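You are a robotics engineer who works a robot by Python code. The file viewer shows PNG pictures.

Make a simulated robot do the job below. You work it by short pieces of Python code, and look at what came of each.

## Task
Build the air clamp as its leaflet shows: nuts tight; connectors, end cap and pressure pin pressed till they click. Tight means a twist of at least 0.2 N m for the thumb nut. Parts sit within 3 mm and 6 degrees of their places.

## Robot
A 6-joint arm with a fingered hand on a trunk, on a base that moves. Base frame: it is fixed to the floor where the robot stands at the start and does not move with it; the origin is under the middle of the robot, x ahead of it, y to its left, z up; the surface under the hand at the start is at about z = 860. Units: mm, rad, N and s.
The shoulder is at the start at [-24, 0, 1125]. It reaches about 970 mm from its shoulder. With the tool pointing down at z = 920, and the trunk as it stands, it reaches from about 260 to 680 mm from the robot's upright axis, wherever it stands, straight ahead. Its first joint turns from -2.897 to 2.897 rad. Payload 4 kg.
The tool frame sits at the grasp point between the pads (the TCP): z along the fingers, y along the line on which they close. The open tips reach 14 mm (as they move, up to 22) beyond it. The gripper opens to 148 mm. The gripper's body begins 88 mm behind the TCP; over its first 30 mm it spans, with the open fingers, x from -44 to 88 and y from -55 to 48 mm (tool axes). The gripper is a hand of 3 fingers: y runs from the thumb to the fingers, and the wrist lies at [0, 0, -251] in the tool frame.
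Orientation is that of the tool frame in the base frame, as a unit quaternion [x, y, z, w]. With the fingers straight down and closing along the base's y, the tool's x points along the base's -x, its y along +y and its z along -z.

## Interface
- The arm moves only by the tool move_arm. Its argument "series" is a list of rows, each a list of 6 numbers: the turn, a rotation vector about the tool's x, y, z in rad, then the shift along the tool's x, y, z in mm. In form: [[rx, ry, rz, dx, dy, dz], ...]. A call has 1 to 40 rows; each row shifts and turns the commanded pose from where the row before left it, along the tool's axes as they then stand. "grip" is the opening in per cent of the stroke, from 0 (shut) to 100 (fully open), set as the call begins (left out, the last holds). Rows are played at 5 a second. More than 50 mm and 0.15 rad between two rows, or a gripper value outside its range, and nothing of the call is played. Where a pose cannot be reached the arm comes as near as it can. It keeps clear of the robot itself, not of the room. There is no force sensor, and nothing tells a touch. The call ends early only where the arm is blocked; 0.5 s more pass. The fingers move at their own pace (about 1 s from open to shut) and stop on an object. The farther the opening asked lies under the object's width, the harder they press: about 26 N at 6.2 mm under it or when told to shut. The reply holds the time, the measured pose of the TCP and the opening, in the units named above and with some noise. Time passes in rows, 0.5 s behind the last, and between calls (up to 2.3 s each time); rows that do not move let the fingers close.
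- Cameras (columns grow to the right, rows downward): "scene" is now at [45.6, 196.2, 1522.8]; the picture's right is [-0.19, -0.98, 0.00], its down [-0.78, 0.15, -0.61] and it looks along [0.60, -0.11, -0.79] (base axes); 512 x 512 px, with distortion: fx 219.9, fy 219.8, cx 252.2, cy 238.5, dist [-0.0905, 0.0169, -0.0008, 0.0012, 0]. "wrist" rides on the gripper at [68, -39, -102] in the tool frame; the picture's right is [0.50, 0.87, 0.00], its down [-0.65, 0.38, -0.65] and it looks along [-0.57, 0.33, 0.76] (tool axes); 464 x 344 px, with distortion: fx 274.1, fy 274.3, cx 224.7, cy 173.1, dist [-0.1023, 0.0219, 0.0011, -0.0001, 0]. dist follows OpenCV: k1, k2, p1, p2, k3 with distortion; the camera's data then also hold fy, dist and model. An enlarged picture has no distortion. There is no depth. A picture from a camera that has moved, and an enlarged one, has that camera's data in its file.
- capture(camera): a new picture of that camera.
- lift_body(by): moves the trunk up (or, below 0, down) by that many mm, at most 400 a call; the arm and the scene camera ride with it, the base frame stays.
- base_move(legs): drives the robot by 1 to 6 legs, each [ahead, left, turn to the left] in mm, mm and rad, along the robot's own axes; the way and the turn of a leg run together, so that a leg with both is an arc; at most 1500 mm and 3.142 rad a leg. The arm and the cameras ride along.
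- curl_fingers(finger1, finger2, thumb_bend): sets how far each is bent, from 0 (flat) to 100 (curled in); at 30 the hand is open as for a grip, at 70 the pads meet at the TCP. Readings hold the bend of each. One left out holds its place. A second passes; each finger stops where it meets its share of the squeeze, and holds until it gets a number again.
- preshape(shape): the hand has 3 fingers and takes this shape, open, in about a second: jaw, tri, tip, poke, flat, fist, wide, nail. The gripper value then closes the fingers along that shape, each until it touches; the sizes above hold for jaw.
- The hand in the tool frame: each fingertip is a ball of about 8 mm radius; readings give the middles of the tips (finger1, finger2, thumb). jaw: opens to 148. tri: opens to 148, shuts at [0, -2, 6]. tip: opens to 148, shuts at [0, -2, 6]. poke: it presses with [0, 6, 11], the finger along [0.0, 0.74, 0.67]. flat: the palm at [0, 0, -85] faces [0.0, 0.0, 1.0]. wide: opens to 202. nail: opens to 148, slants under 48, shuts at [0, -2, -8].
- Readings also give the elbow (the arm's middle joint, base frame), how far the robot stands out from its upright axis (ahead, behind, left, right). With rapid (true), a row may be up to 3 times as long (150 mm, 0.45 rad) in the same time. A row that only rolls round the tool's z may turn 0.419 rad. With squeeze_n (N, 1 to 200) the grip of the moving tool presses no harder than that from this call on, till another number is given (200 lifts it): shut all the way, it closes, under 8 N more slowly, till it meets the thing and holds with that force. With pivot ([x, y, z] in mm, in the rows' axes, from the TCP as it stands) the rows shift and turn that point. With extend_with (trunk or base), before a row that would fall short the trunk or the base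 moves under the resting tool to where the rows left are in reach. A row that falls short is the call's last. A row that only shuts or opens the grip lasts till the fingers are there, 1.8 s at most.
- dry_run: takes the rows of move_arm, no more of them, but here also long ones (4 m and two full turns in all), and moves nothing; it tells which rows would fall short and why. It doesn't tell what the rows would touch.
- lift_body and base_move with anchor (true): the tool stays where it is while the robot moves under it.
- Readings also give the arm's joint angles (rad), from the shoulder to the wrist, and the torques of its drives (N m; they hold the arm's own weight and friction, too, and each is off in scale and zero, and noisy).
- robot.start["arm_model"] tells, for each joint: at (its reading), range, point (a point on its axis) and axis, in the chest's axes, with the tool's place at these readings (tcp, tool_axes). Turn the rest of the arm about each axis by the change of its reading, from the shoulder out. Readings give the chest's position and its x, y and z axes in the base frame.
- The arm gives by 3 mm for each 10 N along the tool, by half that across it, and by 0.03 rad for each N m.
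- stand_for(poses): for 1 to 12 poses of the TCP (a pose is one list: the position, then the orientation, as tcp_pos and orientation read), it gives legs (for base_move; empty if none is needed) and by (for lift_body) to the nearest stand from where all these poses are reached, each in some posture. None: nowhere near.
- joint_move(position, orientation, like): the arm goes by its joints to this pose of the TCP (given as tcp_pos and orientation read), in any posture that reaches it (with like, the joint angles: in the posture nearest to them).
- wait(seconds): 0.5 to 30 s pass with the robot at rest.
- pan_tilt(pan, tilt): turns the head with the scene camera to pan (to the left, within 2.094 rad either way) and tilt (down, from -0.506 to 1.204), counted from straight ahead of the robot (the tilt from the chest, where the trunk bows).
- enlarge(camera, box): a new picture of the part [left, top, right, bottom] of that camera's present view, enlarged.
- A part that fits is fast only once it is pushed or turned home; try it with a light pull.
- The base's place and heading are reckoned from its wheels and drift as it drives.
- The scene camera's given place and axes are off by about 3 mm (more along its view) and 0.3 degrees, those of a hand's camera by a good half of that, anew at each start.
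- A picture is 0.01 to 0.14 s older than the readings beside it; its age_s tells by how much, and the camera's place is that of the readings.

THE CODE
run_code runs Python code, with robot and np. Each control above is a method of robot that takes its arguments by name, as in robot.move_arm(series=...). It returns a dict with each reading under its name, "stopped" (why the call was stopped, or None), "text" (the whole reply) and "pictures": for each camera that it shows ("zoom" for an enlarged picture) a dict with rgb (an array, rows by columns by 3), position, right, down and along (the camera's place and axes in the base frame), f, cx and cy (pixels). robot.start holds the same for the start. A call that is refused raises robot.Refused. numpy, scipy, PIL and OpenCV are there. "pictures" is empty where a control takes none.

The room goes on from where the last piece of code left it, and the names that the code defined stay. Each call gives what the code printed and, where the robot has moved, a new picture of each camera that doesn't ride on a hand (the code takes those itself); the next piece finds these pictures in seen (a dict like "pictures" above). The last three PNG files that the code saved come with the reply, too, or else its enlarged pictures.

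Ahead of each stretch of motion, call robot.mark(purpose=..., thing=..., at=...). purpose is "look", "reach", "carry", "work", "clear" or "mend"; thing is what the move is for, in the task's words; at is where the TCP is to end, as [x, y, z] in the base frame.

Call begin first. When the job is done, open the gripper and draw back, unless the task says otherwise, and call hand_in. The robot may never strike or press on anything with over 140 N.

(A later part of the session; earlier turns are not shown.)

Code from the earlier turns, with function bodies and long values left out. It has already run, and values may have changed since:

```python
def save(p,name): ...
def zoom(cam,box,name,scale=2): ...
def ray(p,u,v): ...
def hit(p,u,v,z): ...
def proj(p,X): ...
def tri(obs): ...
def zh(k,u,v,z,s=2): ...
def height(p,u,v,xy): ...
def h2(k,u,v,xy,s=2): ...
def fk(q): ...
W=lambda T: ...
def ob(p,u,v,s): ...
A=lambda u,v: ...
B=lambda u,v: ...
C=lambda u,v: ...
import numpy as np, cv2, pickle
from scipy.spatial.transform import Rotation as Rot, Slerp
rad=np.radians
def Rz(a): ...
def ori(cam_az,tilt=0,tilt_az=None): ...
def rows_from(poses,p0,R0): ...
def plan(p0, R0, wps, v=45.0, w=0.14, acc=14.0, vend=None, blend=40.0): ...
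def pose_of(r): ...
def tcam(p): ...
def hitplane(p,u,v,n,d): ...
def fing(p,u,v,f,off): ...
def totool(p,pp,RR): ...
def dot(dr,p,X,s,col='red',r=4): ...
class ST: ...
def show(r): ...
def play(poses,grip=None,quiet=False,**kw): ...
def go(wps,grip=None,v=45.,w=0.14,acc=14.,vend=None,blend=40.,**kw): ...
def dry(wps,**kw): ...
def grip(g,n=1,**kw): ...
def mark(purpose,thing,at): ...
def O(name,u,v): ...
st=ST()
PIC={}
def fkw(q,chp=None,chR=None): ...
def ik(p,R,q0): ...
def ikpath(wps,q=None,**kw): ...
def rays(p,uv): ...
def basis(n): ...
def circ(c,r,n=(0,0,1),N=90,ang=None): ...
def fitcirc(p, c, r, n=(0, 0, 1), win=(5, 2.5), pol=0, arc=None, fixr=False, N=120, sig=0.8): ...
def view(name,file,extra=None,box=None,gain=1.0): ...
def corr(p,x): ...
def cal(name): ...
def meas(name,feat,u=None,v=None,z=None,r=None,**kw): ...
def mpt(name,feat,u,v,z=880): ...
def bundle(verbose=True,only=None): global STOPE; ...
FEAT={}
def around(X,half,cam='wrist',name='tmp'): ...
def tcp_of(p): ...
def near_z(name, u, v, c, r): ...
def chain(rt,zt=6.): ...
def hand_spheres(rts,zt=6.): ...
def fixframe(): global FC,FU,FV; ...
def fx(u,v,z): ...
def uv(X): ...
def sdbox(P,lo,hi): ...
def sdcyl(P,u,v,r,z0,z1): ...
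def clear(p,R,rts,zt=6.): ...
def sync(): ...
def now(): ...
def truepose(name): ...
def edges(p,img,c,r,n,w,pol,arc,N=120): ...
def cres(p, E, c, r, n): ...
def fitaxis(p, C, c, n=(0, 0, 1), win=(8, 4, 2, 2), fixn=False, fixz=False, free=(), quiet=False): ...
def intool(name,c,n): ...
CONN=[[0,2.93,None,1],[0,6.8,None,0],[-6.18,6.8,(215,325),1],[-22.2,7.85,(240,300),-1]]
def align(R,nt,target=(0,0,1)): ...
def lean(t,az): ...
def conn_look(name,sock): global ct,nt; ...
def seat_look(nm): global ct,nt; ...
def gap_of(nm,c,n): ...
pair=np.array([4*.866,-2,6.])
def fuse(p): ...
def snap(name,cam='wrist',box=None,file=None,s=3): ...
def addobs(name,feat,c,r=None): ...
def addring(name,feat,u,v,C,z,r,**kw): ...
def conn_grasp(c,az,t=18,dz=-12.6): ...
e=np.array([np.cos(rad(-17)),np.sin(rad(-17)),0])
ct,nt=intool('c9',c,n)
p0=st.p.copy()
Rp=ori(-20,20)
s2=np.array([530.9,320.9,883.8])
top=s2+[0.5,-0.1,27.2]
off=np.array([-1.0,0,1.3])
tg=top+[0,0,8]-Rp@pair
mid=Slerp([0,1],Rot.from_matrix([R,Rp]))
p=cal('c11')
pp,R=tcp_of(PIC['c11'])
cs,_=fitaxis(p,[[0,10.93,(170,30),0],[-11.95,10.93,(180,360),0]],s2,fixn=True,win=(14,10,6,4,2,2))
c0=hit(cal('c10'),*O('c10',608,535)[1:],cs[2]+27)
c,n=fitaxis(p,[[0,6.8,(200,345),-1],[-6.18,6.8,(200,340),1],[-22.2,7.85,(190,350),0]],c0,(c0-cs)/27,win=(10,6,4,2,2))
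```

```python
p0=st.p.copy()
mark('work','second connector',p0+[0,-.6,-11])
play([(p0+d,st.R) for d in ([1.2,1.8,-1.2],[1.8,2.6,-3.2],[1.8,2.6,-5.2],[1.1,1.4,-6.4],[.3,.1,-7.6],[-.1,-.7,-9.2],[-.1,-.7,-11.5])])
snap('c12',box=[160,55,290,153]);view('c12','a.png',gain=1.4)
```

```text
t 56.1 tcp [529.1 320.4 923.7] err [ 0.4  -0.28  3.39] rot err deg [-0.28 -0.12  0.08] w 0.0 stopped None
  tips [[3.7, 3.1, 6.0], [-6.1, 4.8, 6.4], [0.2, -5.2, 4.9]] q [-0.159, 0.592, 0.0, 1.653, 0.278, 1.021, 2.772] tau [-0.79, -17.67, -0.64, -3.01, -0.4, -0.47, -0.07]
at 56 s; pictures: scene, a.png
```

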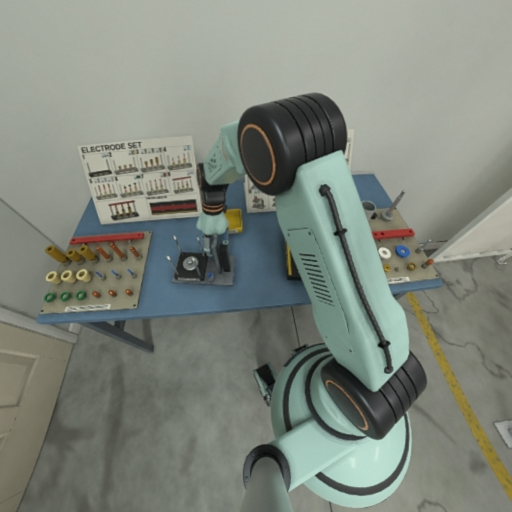

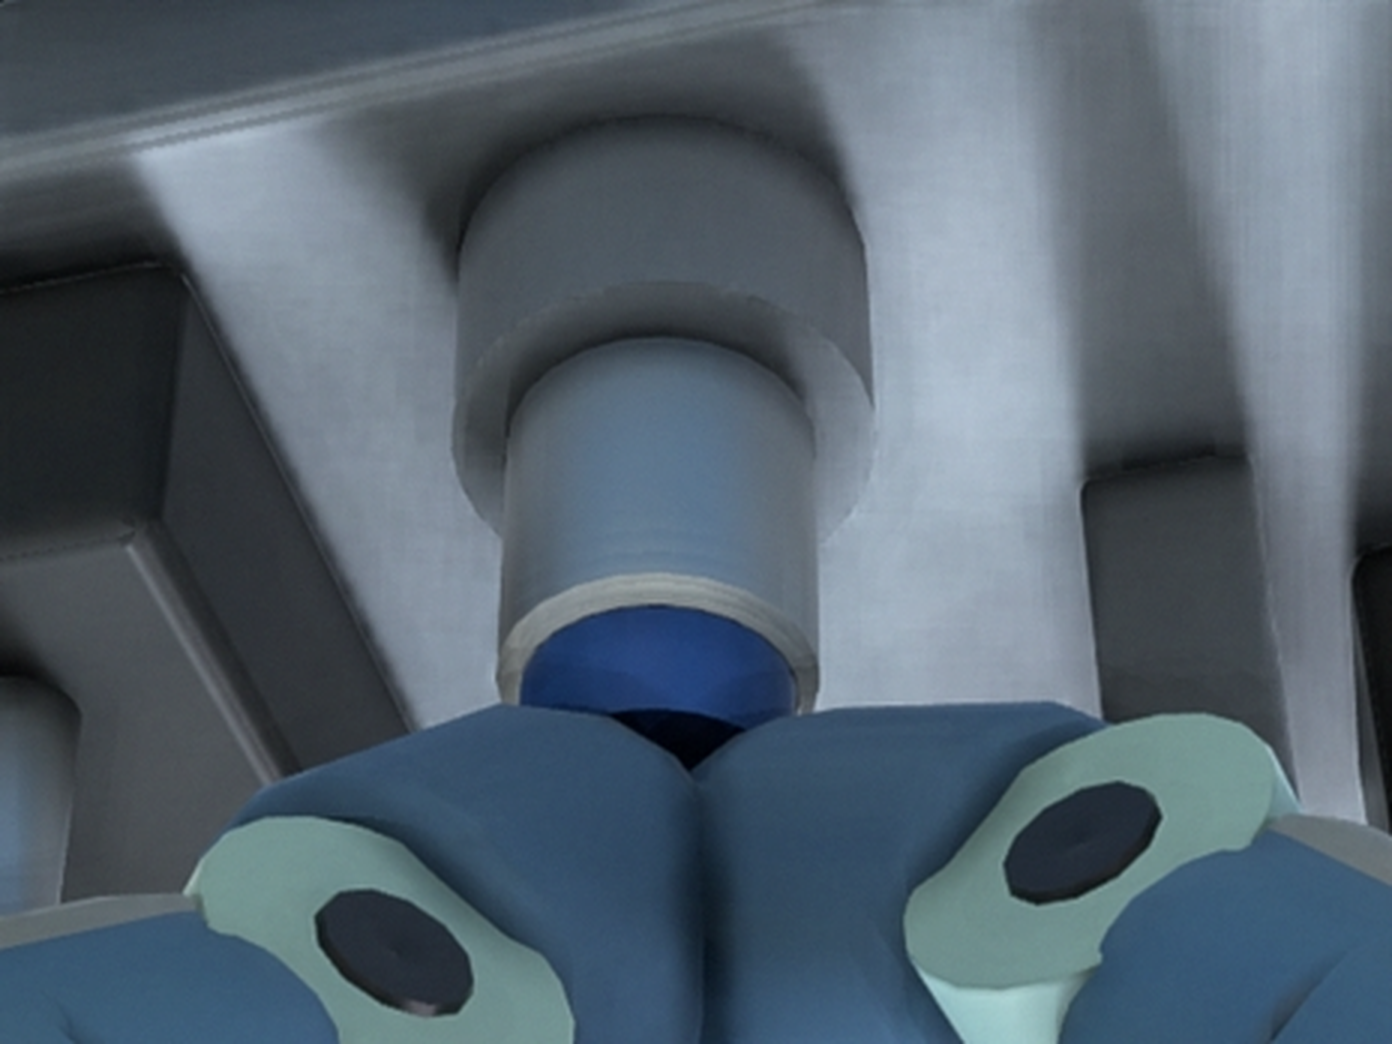

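```python
p0=st.p.copy();R=st.R
play([(p0+[0,0,-z],R) for z in (2,4,6)])
snap('c13',box=[160,55,290,153]);view('c13','a.png',gain=1.4)
gp=np.array([530.9,320.9,883.8])+[0,0,22.2-9.5]-6*R[:,2]+[-1,0,1]
print(gp,clear(gp,R,24))
mark('work','second connector',gp)
play([(p0+[0,0,0],R),(p0+[0,0,6],R)],quiet=True)
go([(gp+[-1,0,16],R),(gp,R)],grip=21,v=6,acc=2,vend=3)
grip(0,1,squeeze_n=8)
snap('c14',box=[150,75,290,180],file='b.png')
p0=st.p.copy()
play([(p0+[0,0,1.5],st.R),(p0+[0,0,3],st.R)])
snap('c15',box=[150,75,290,180],file='c.png');
```

```text
t 56.8 tcp [530.  321.  921.7] err [1.3  0.32 7.39] rot err deg [-0.18 -0.17  0.06] w 0.0 stopped None
  tips [[3.8, 4.8, 4.9], [-6.1, 4.8, 6.4], [-0.2, -4.3, 4.5]] q [-0.157, 0.597, 0.0, 1.646, 0.278, 1.021, 2.768] tau [0.06, -8.79, -0.6, -1.48, -1.03, -1.99, -0.16]
[531.83 320.2  903.14] [('block', (1.0, 'f')), ('BR', (10.7, 'p')), ('post', (11.1, 'p'))]
t 59.2 tcp [531.3 320.6 901.9] err [-0.53  0.4  -1.24] rot err deg [-0.34  0.03  0.1 ] w 30.8 stopped None
  tips [[20.7, 12.1, 5.3], [-20.0, 11.9, 5.7], [-0.4, -24.0, 5.5]] q [-0.155, 0.634, 0.0, 1.649, 0.283, 0.986, 2.754] tau [-0.58, -28.35, -0.52, -4.34, 0.21, 0.27, -0.16]
t 60.5 tcp [532.2 321.6 901.3] err [ 0.37  1.4  -1.84] rot err deg [-0.34  0.03  0.1 ] w 10.7 stopped None
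  tips [[13.3, 7.5, 6.2], [-12.6, 6.7, 5.9], [0.4, -13.4, 5.7]] q [-0.155, 0.634, 0.0, 1.648, 0.283, 0.986, 2.756] tau [-0.32, -27.22, -0.65, -4.11, 0.1, 0.71, -0.14]
t 61.4 tcp [533.7 321.2 902.7] err [ 1.87  1.   -3.44] rot err deg [-0.28 -0.12  0.08] w 9.9 stopped None
  tips [[13.1, 7.1, 6.0], [-12.6, 6.7, 5.9], [0.8, -13.3, 7.0]] q [-0.155, 0.632, 0.0, 1.648, 0.283, 0.986, 2.756] tau [-0.07, -29.61, -0.23, -4.56, 0.1, 0.98, -0.2]
at 61 s; pictures: scene, a.png, b.png, c.png
```

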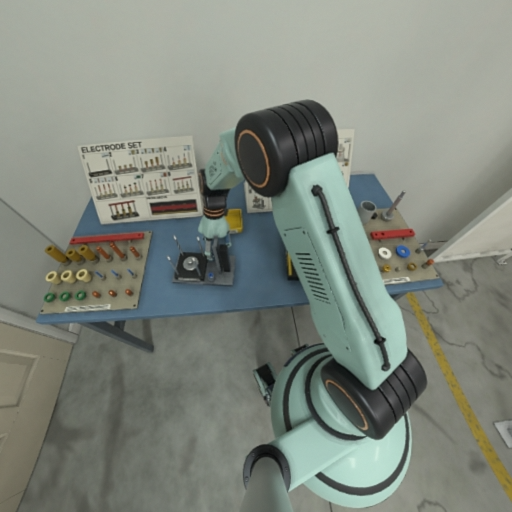

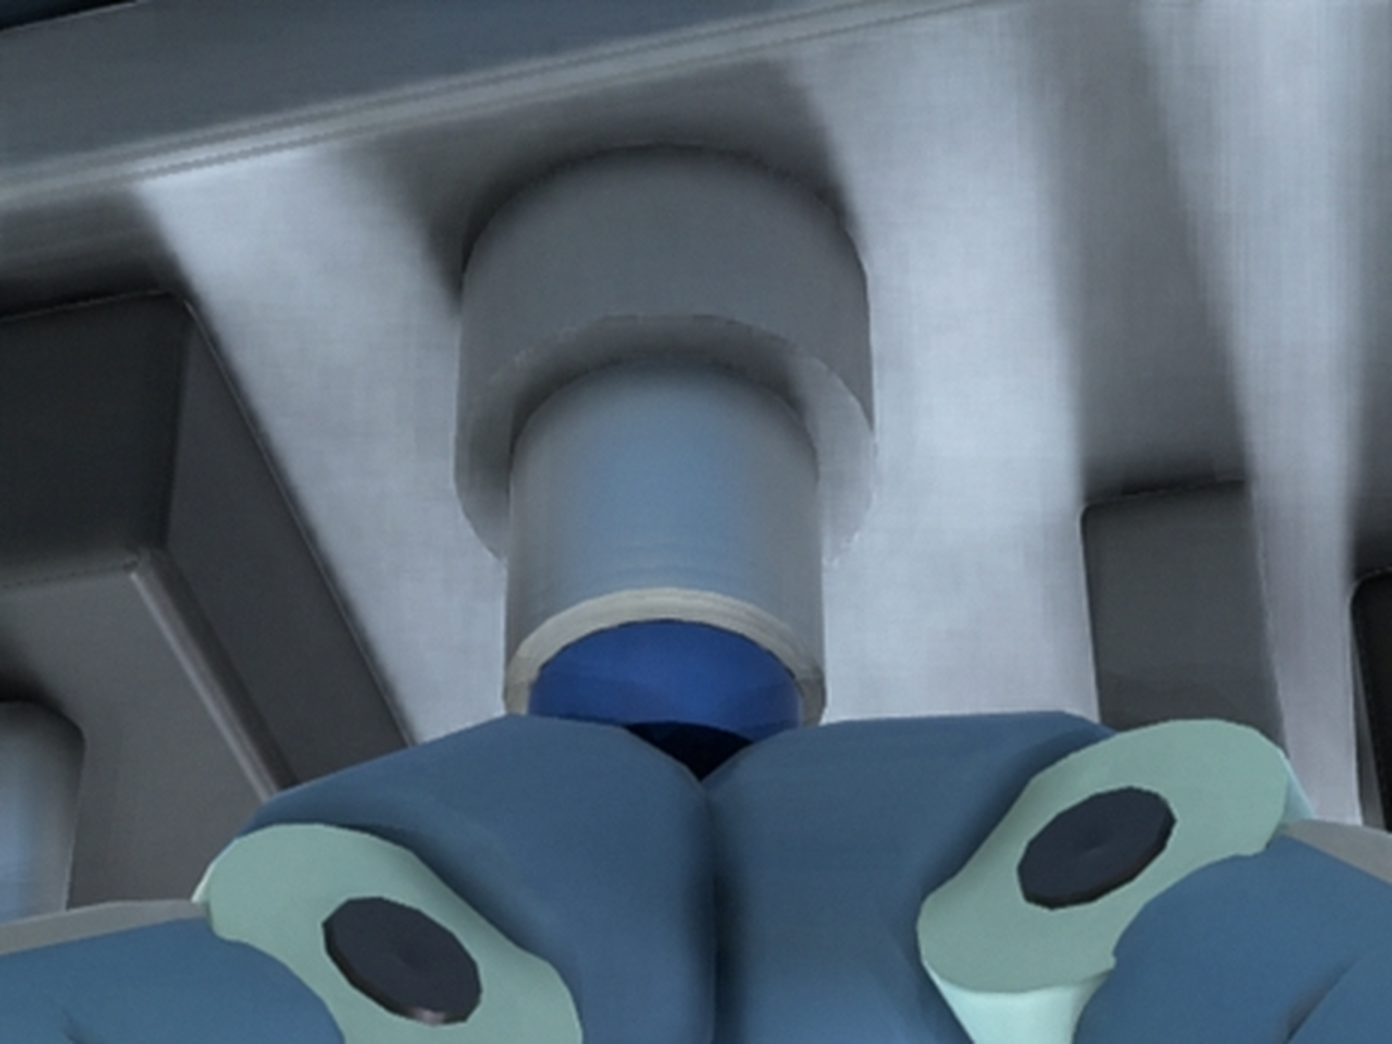

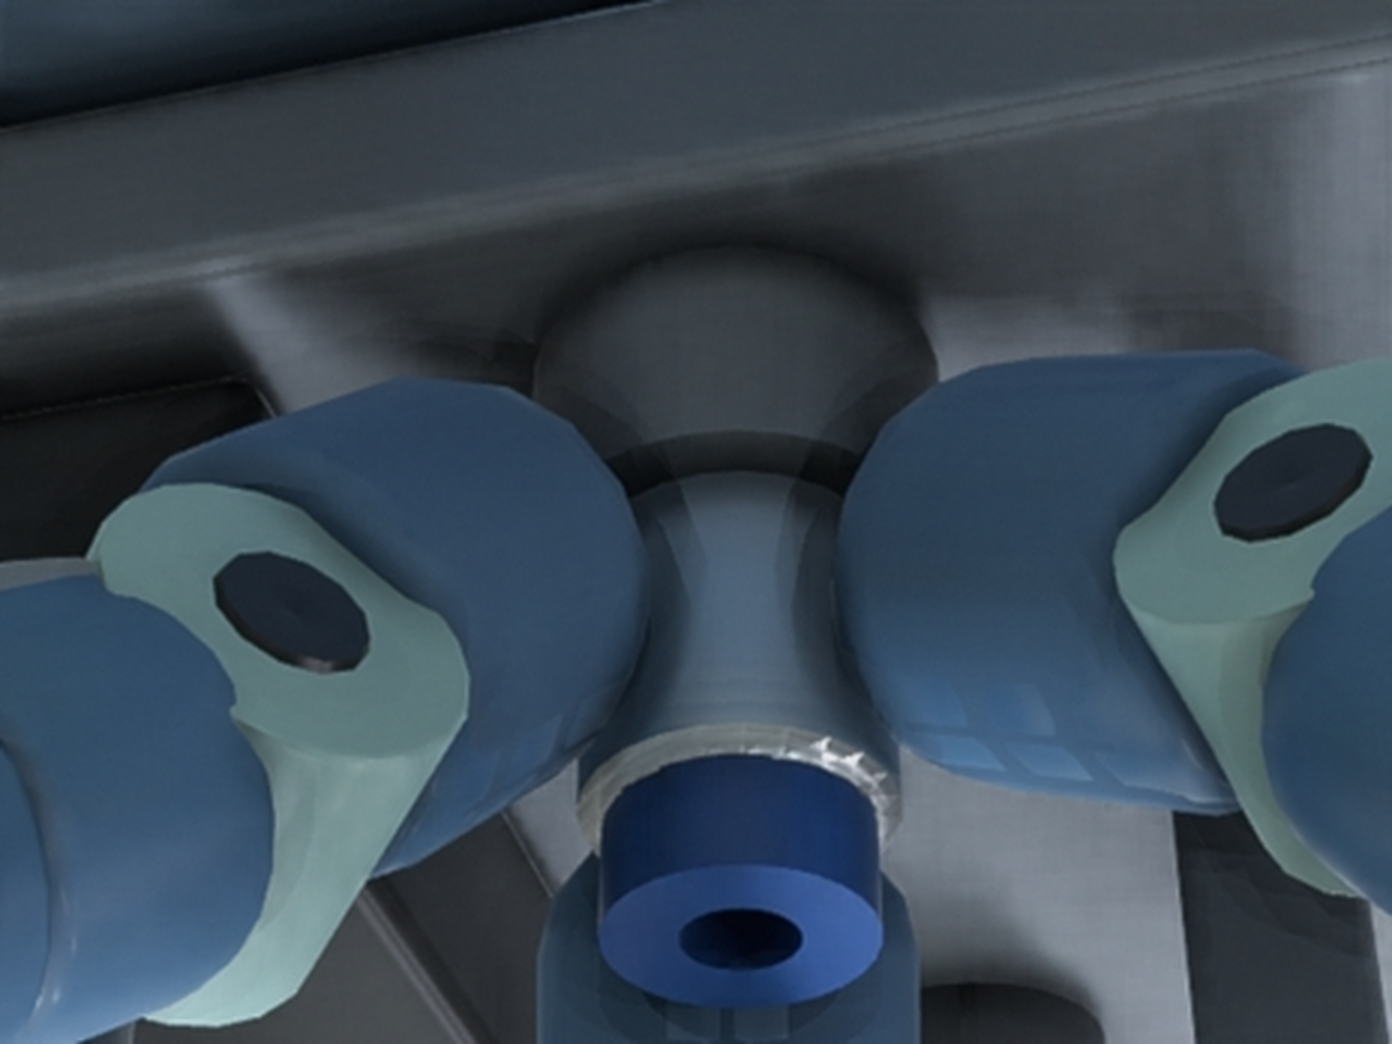

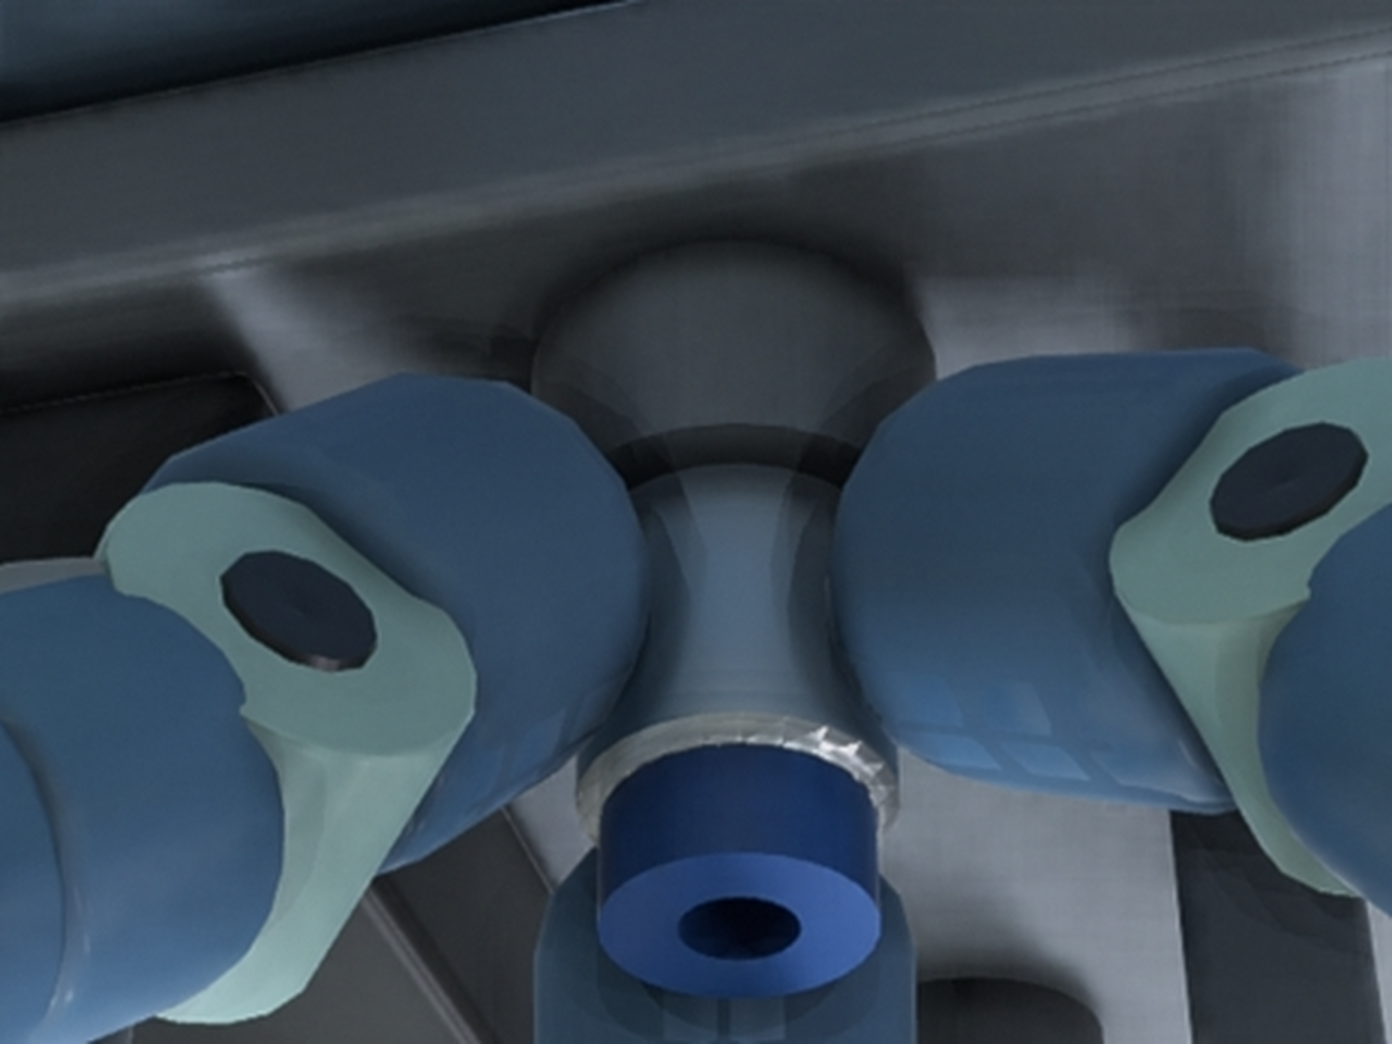

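```python
o=FEAT['orange_h'];print(o,FEAT['green_h'])
for nm in ('t2d','t1a'):
    PIC[nm]['marks']=[]
    c,n=fitaxis(cal(nm),[[0,8.6,(330,210),1],[0,21.5,None,0],[-9.5,21.5,(215,325),0]],o[:3],fixn=True,fixz=True,free=[(0,1),(1,1),(2,0)])
p=cal('s2tray');PIC['s2tray']['marks']=[]
for f,u,v,z,r in (('white_h',545,806,o[2],8.6),('blue_h',805,783,o[2],8.6),('brass_h',946,983,o[2]+2,9)):
    meas('s2tray',f,u,v,z,r,pol=0,win=(2,1.5))
for f,r in (('orange_h',21.5),('white_h',24),('blue_h',25),('green_h',29),('brass_h',15.5)):
    print(f,fitcirc(p,FEAT[f][:3],r,arc=(250,70),win=(5,3,2)))
view('s2tray','a.png')
PIC['t2c']['marks']=[];p=cal('t2c')
c,n=fitaxis(p,[[0,29.5,(330,170),0],[0,29.5,(190,320),-1],[0,25.3,(190,340),1],[-3.5,29.5,(200,300),1]],hit(p,*O('t2c',540,555)[1:],877),fixn=True,fixz=True,free=[(0,1),(1,1),(2,1),(3,0)],win=(10,6,4,2));view('t2c','b.png',gain=1.8)
PIC['t1b']['marks']=[];p=cal('t1b')
c2_,n=fitaxis(p,[[0,29.5,(350,190),1],[-3.5,29.5,(230,310),1]],c,fixn=True,fixz=True,free=[(0,1),(1,0)],win=(10,6,4,2));view('t1b','c.png',gain=1.8)
```

```text
[ 500.42 -207.35  883.8     8.58] [ 575.12 -195.61  880.11    8.76]
fit c [ 500.35 -207.43  883.8 ] tilt deg [0. 0.] res 0.00 [89, 120, 27] [np.float64(8.55), np.float64(20.01), np.float64(-6.75)]
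fit c [ 500.49 -207.37  883.8 ] tilt deg [0. 0.] res 0.00 [83, 120, 28] [np.float64(8.54), np.float64(19.97), np.float64(-5.79)]
s2tray white_h [ 502.06 -275.32  883.8 ] r 8.54 res 0.05 n 120
s2tray blue_h [ 503.99 -349.28  883.8 ] r 8.53 res 0.09 n 113
s2tray brass_h [ 440.86 -353.75  885.8 ] r 8.57 res 0.06 n 120
orange_h (array([ 500.53, -207.43,  883.8 ]), np.float64(19.993069702016506), 0.06393430189964022, 60)
white_h (array([ 502.13, -275.35,  883.8 ]), np.float64(22.078223864103897), 0.05139245857463709, 60)
blue_h (array([ 504.02, -349.1 ,  883.8 ]), np.float64(24.362946306939875), 0.08880965646588608, 59)
green_h (array([ 575.03, -195.34,  880.11]), np.float64(28.946776690359254), 0.03740827242098793, 60)
brass_h (array([ 440.92, -353.8 ,  885.8 ]), np.float64(13.90067908103458), 0.058376600529146096, 58)
fit c [ 577.81 -111.05  877.  ] tilt deg [0. 0.] res 0.52 [50, 17, 32, 11] [np.float64(27.62), np.float64(32.08), np.float64(27.64), np.float64(-7.97)]
fit c [ 574.03 -111.79  877.  ] tilt deg [0. 0.] res 0.01 [56, 24] [np.float64(30.03), np.float64(-4.78)]
at 61 s; pictures: a.png, b.png, c.png
```

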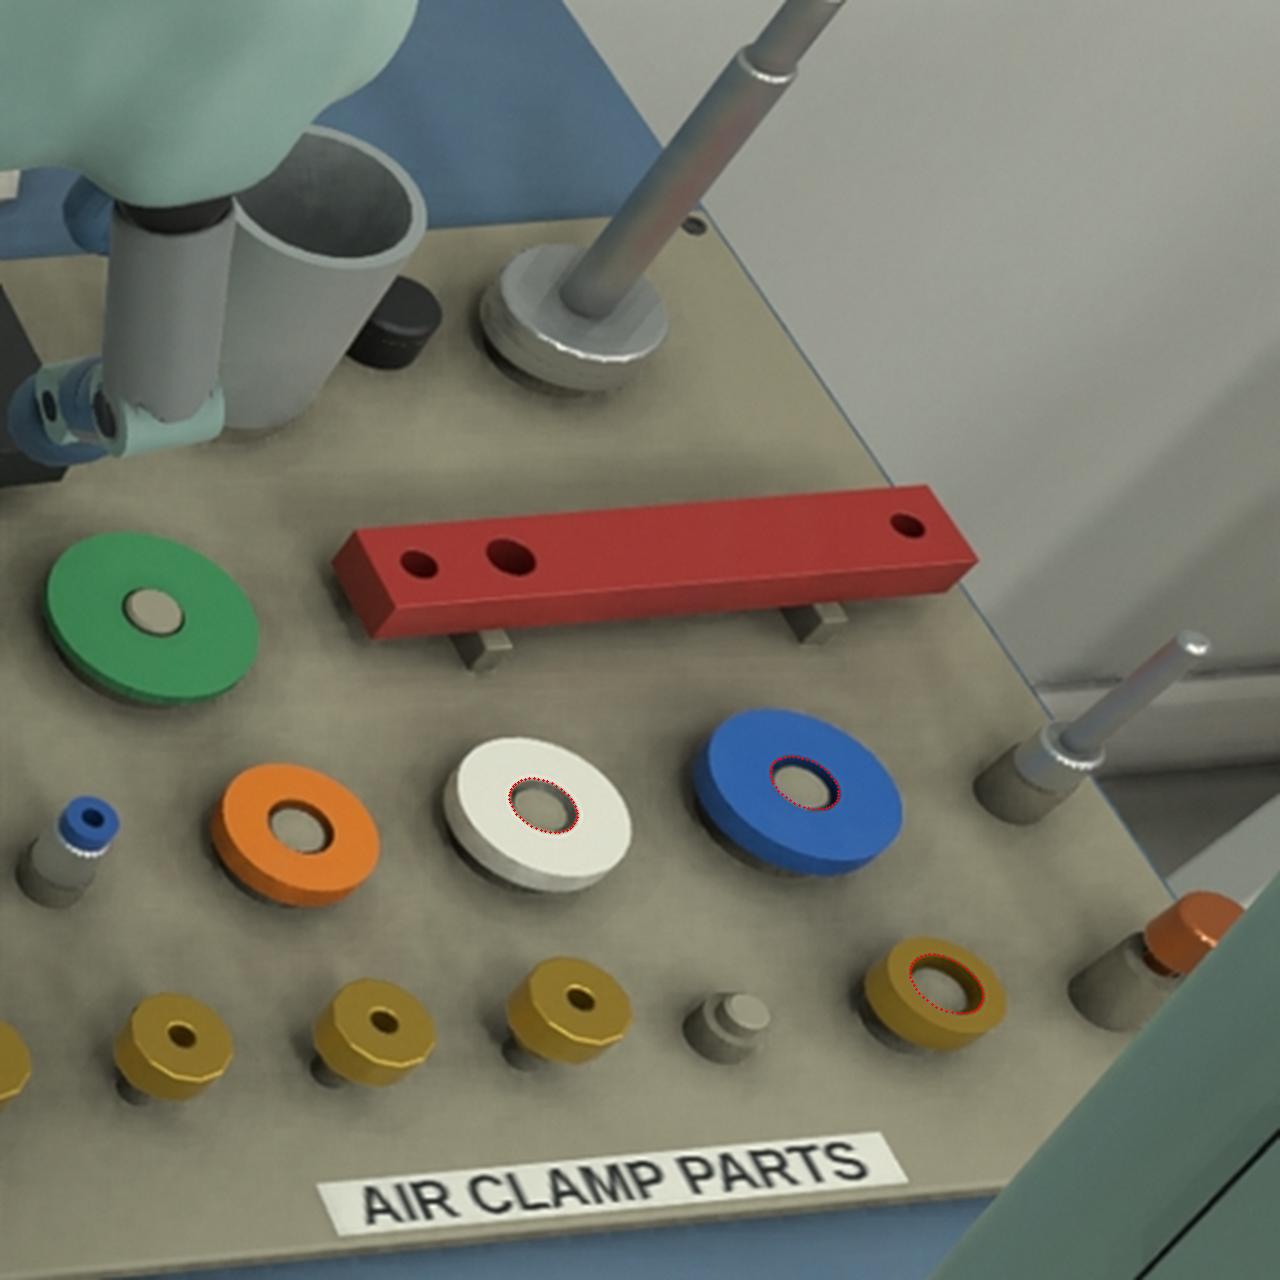

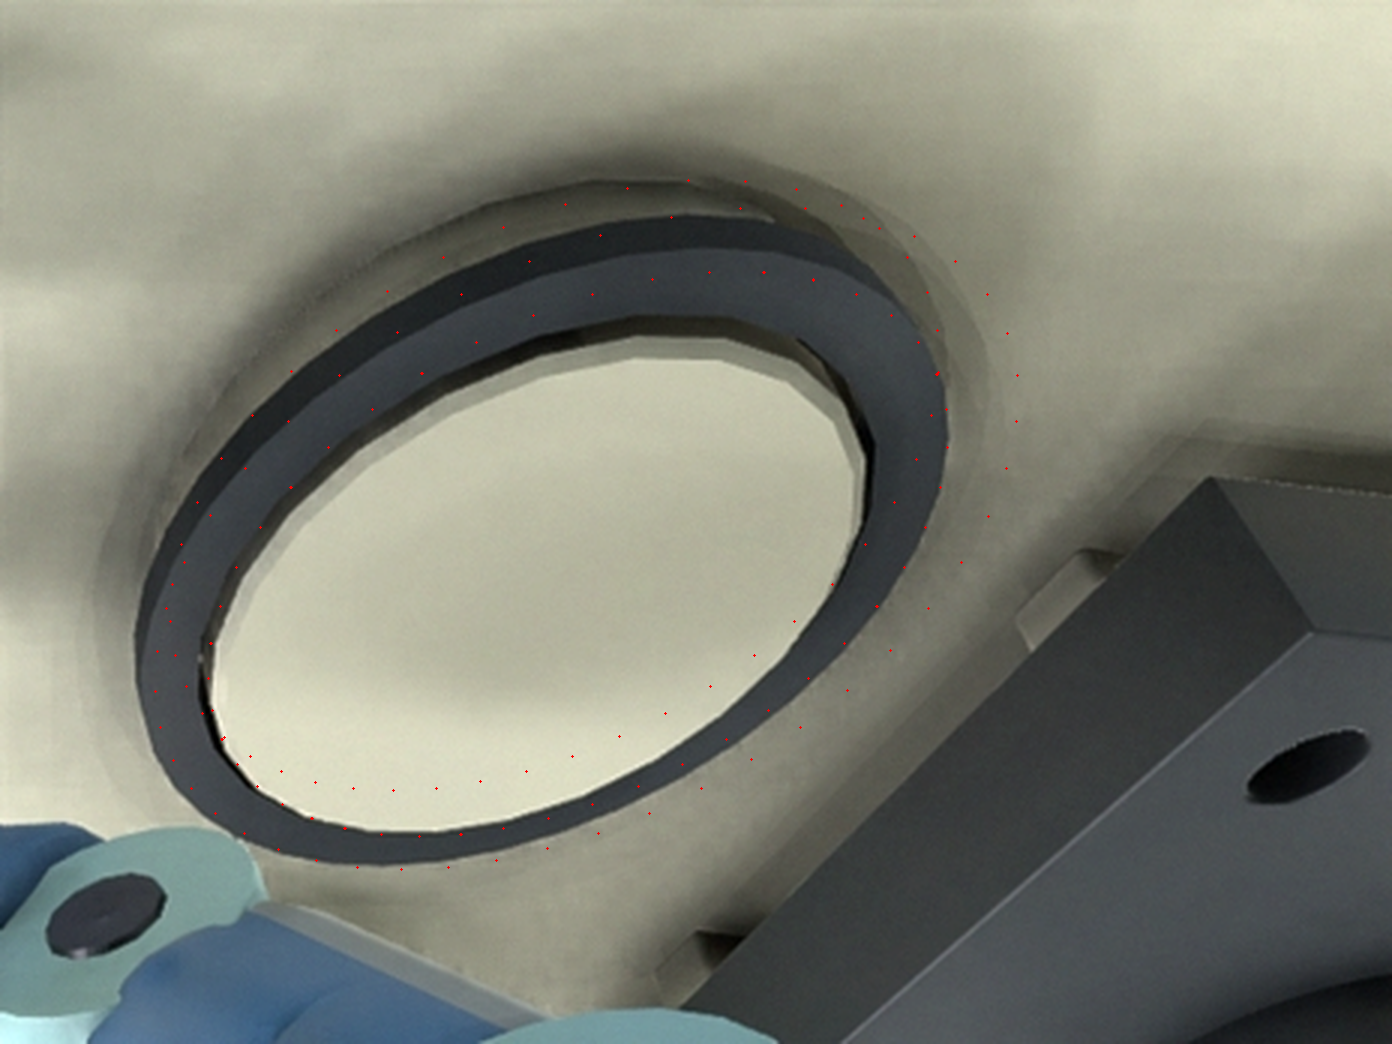

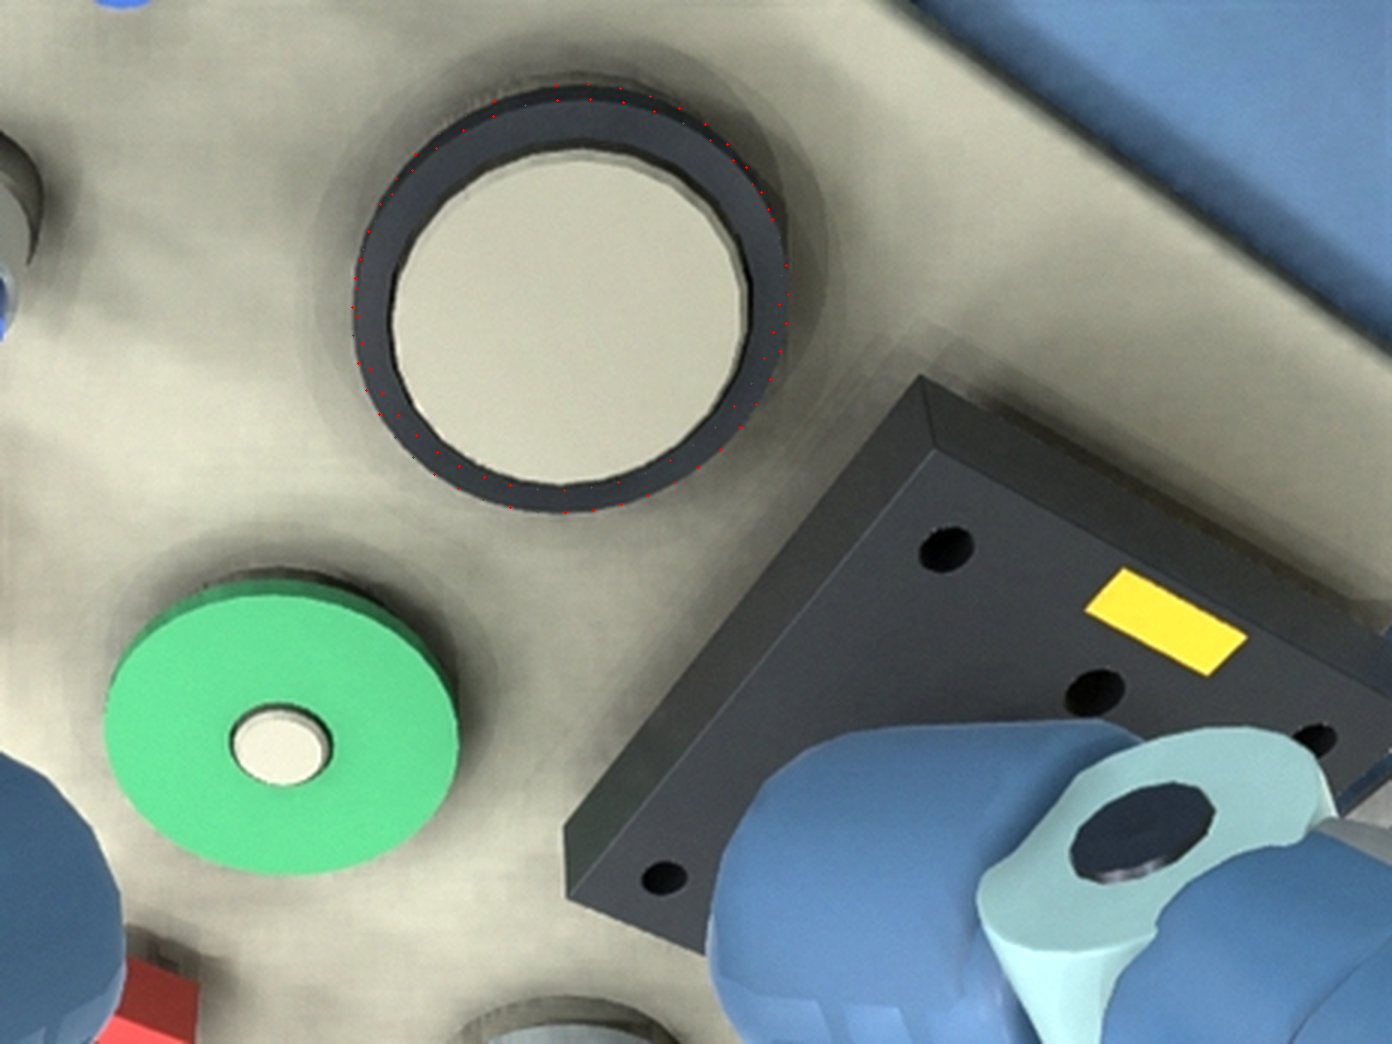

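```python
print([round(near_z('t2d',594,v,o,20),1) for v in (190,138)])
p0=st.p.copy();R=st.R
g=np.r_[o[:2],o[2]-4+6];Rg=ori(30)
wps=[(p0+[2,0,30],R),(p0+[8,0,175],R),([560,200,1085],ori(-5,8)),([550,-40,1070],ori(20)),(g+[0,0,90],Rg),(g+[0,0,32],Rg)]
pl=plan(st.p,st.R,wps)
print(min([clear(p,R,24)[0] for p,R in pl],key=lambda k:k[1][0]),g)
mark('clear','second connector',wps[1][0])
play([(st.p-[0,0,2],st.R)],grip=22,quiet=True)
go(wps[:2],quiet=True,vend=25)
mark('reach','orange ring',g)
go(wps[2:],grip=37,vend=7,acc=20)
snap('o1',file='a.png');snap('o1a',box=around(o[:3]-[0,0,4],70),file='b.png');
```

```text
[883.9, 875.8]
('post', (12.0, 'p')) [ 500.42 -207.35  885.8 ]
t 67.9 tcp [ 503.3 -206.4  917.3] err [ 2.88  0.95 -0.5 ] rot err deg [ 0.11  0.23 -0.  ] w 53.0 stopped None
  tips [[29.5, 17.4, 5.5], [-31.0, 17.5, 5.1], [1.1, -34.8, 5.8]] q [0.929, 0.431, 0.0, 2.035, 0.18, 0.607, 0.838] tau [1.07, -22.37, -0.48, -4.22, 0.02, 0.07, -0.08]
at 68 s; pictures: scene, a.png, b.png
```

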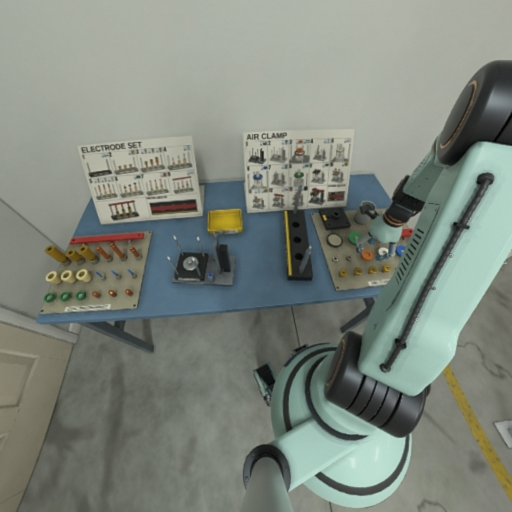

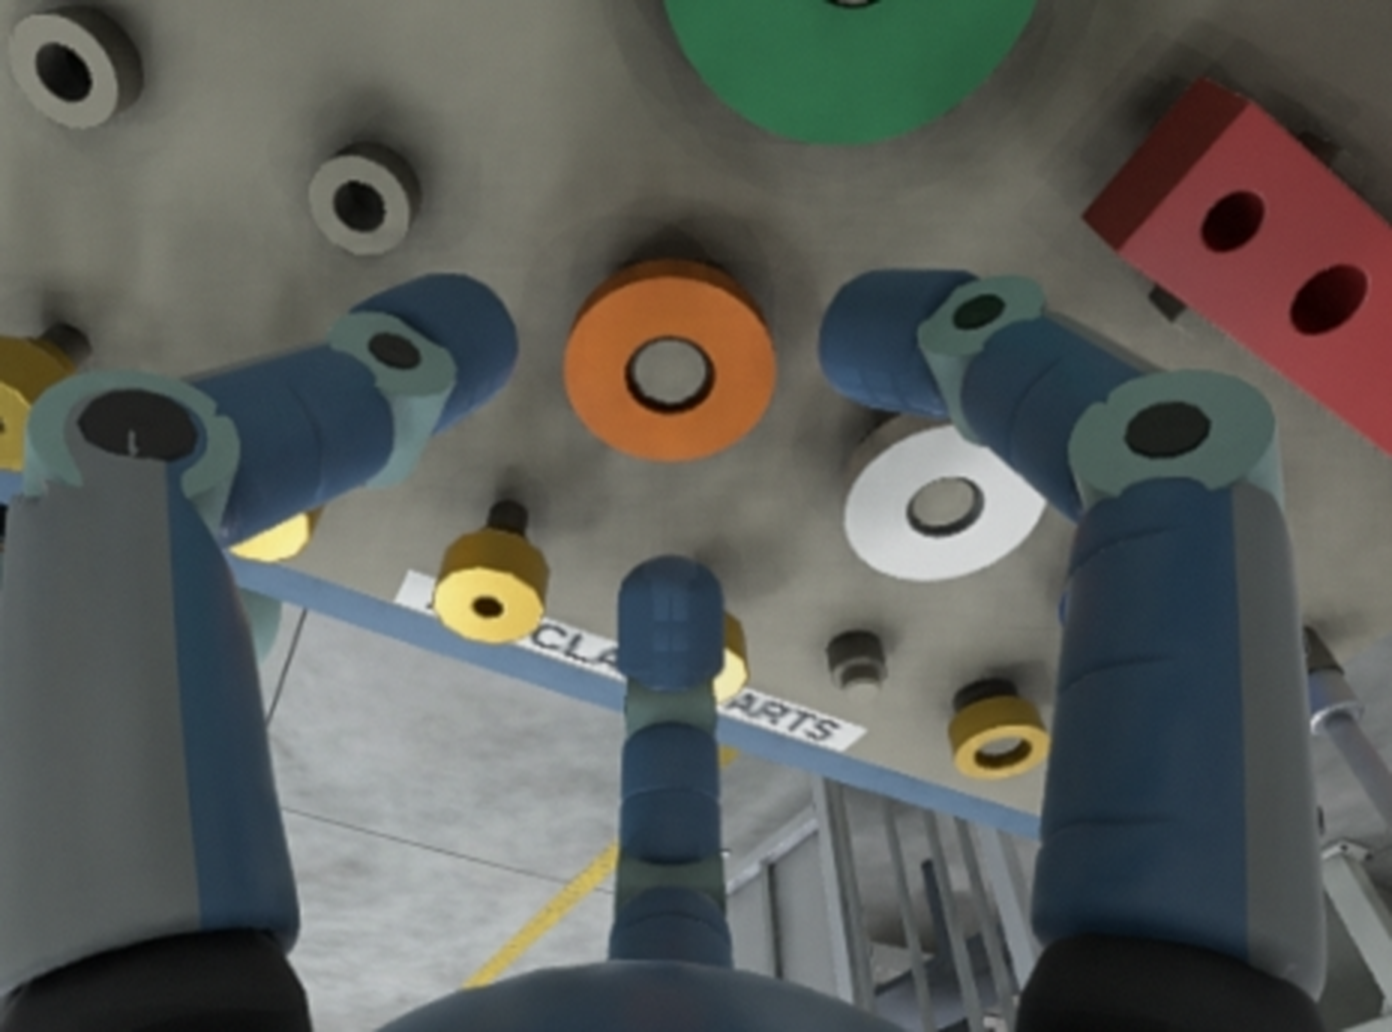

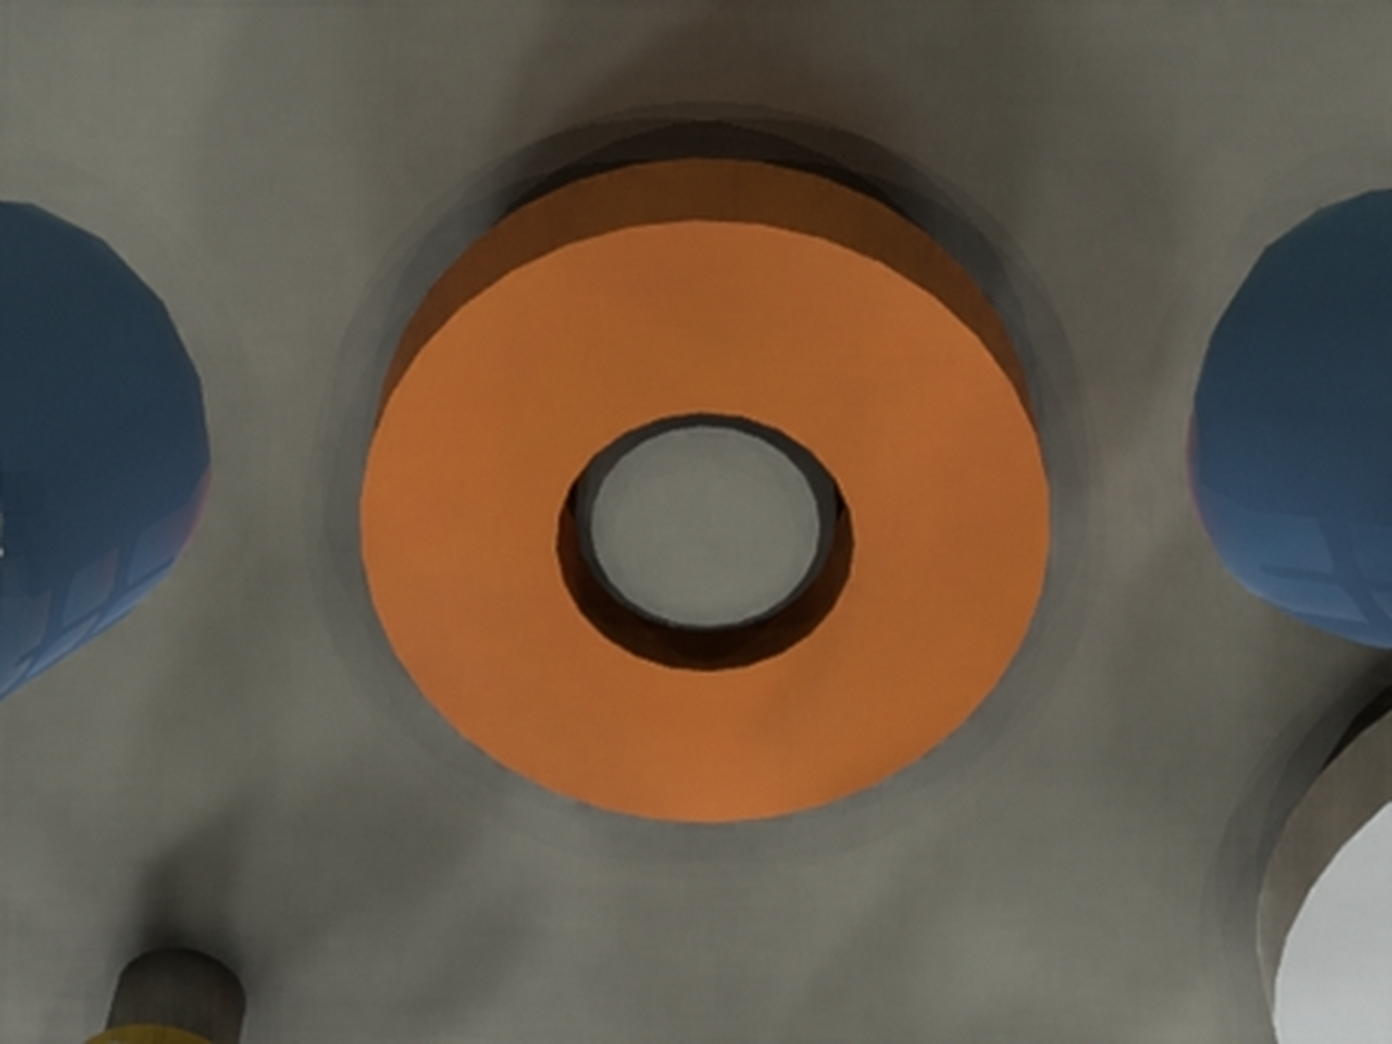

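```python
meas('o1a','orange_h',706,541,pol=1)
meas('o1a','orange_o',705,520,883.8,20,pol=-1)
for nm in ('t2d','t1a'):meas(nm,'orange_o',pol=-1,win=(3,2))
meas('s2tray','orange_o',arc=(250,70),win=(3,2))
snap('o1b',box=[264,10,464,160]);snap('o1c',box=[250,120,450,270])
meas('o1b','levA',pol=1,win=(5,3,2));meas('o1b','levB',pol=1,win=(5,3,2))
meas('o1c','white_h',pol=1,win=(5,3,2));meas('o1c','brass_h',pol=1,win=(5,3,2))
meas('o1c','white_o',*((proj(cal('o1c'),FEAT['white_h'][:3])+.5)*3),883.8,22,pol=-1,arc=(30,250),win=(5,3,2));meas('s2tray','white_o',arc=(250,70),win=(3,2))
meas('o1','hold2',361,205,pol=1,win=(2,1.5))
bundle(only=['orange_h','orange_o','white_h','white_o','levA','levB','levC','brass_h','green_h','hold2'])
pp,R=truepose('o1');print(pp-st.p)
o=FEAT['orange_o'];g=np.r_[o[:2],o[2]-4.5+6]-0.7*(pp-st.p)
mark('reach','orange ring',g)
go([(g,Rg)],v=12,acc=5,vend=2.5)
ORANGE=[[0,8.56,None,1],[0,20,[(20,160),(230,310)],-1]]
snap('o2',box=[120,65,330,222]);p=cal('o2');c,n=fitaxis(p,ORANGE,o[:3],fixn=True,win=(10,6,3,2));print(intool('o2',c,n));view('o2','a.png')
```

```text
o1a orange_h [ 501.89 -207.02  883.8 ] r 8.59 res 0.02 n 120
o1a orange_o [ 503.24 -206.11  883.8 ] r 20.01 res 1.16 n 67
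t2d orange_o [ 500.37 -207.51  883.8 ] r 20.06 res 0.07 n 90
t1a orange_o [ 500.48 -207.41  883.8 ] r 20.01 res 0.04 n 116
s2tray orange_o [ 500.52 -207.46  883.8 ] r 19.96 res 0.05 n 60
o1b levA [ 578.14 -267.18  893.73] r 5.15 res 0.35 n 120
o1b levB [ 578.8  -293.96  893.84] r 6.70 res 0.23 n 120
o1c white_h [ 503.59 -274.76  883.8 ] r 8.56 res 0.01 n 120
o1c brass_h [ 442.7  -352.94  885.8 ] r 8.48 res 0.00 n 118
o1c white_o [ 503.57 -274.8   883.8 ] r 21.94 res 0.01 n 71
s2tray white_o [ 502.13 -275.38  883.8 ] r 22.06 res 0.04 n 60
o1 hold2 [ 501.07 -144.11  876.  ] r 4.57 res 0.01 n 120
wrist [ 0.82 -0.1  -0.34  1.27  1.76  2.96] sd [0.33 1.14 0.81 1.4  1.58 1.4 ]
scene [-0.31 -6.31 -2.    3.71 -0.61 -5.71] cost 68.4 204
  orange_h [ 500.68 -207.53  885.29    8.58] sd [0.43 0.49 1.35]
  green_h [ 575.58 -195.67  881.36    8.76] sd [0.64 0.78 1.6 ]
  levA [ 576.99 -267.32  895.38    5.04] sd [0.52 0.7  1.4 ]
  levB [ 577.68 -294.15  895.4     6.67] sd [0.55 0.81 1.42]
  levC [ 580.55 -412.22  895.37    4.27] sd [0.77 1.17 1.51]
  hold2 [ 499.06 -144.55  876.47    4.73] sd [0.48 0.47 1.52]
  white_h [ 502.45 -275.31  885.34    8.55] sd [0.51 0.63 1.38]
  brass_h [ 441.44 -354.05  887.11    8.51] sd [0.62 0.77 1.38]
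  orange_o [ 501.21 -207.16  884.93   20.09] sd [0.44 0.5  1.35]
  white_o [ 502.45 -275.32  885.38   21.94] sd [0.51 0.63 1.38]
   big s2tray orange_o [-0.5  -0.11] 0.11
   big zwfix FR [0.46 0.22] 0.0
   big t2d orange_o [ 0.49 -0.36] 0.04
   big o1a orange_o [0.04 0.54] -0.03
[1.98 0.97 0.23]
t 69.5 tcp [ 499.6 -207.6  886.4] err [-0.22  0.25  0.13] rot err deg [-0.    0.11 -0.  ] w 53.0 stopped None
  tips [[29.5, 17.4, 5.5], [-31.0, 17.5, 5.1], [1.1, -34.8, 5.8]] q [0.929, 0.496, 0.0, 2.051, 0.204, 0.527, 0.81] tau [1.0, -21.2, -0.5, -3.68, 0.02, 0.06, -0.17]
fit c [ 500.69 -207.67  885.17] tilt deg [0. 0.] res 0.00 [120, 66] []
(array([1.34, 0.16, 0.93]), array([-0.,  0., -1.]))
at 70 s; pictures: scene, a.png
```

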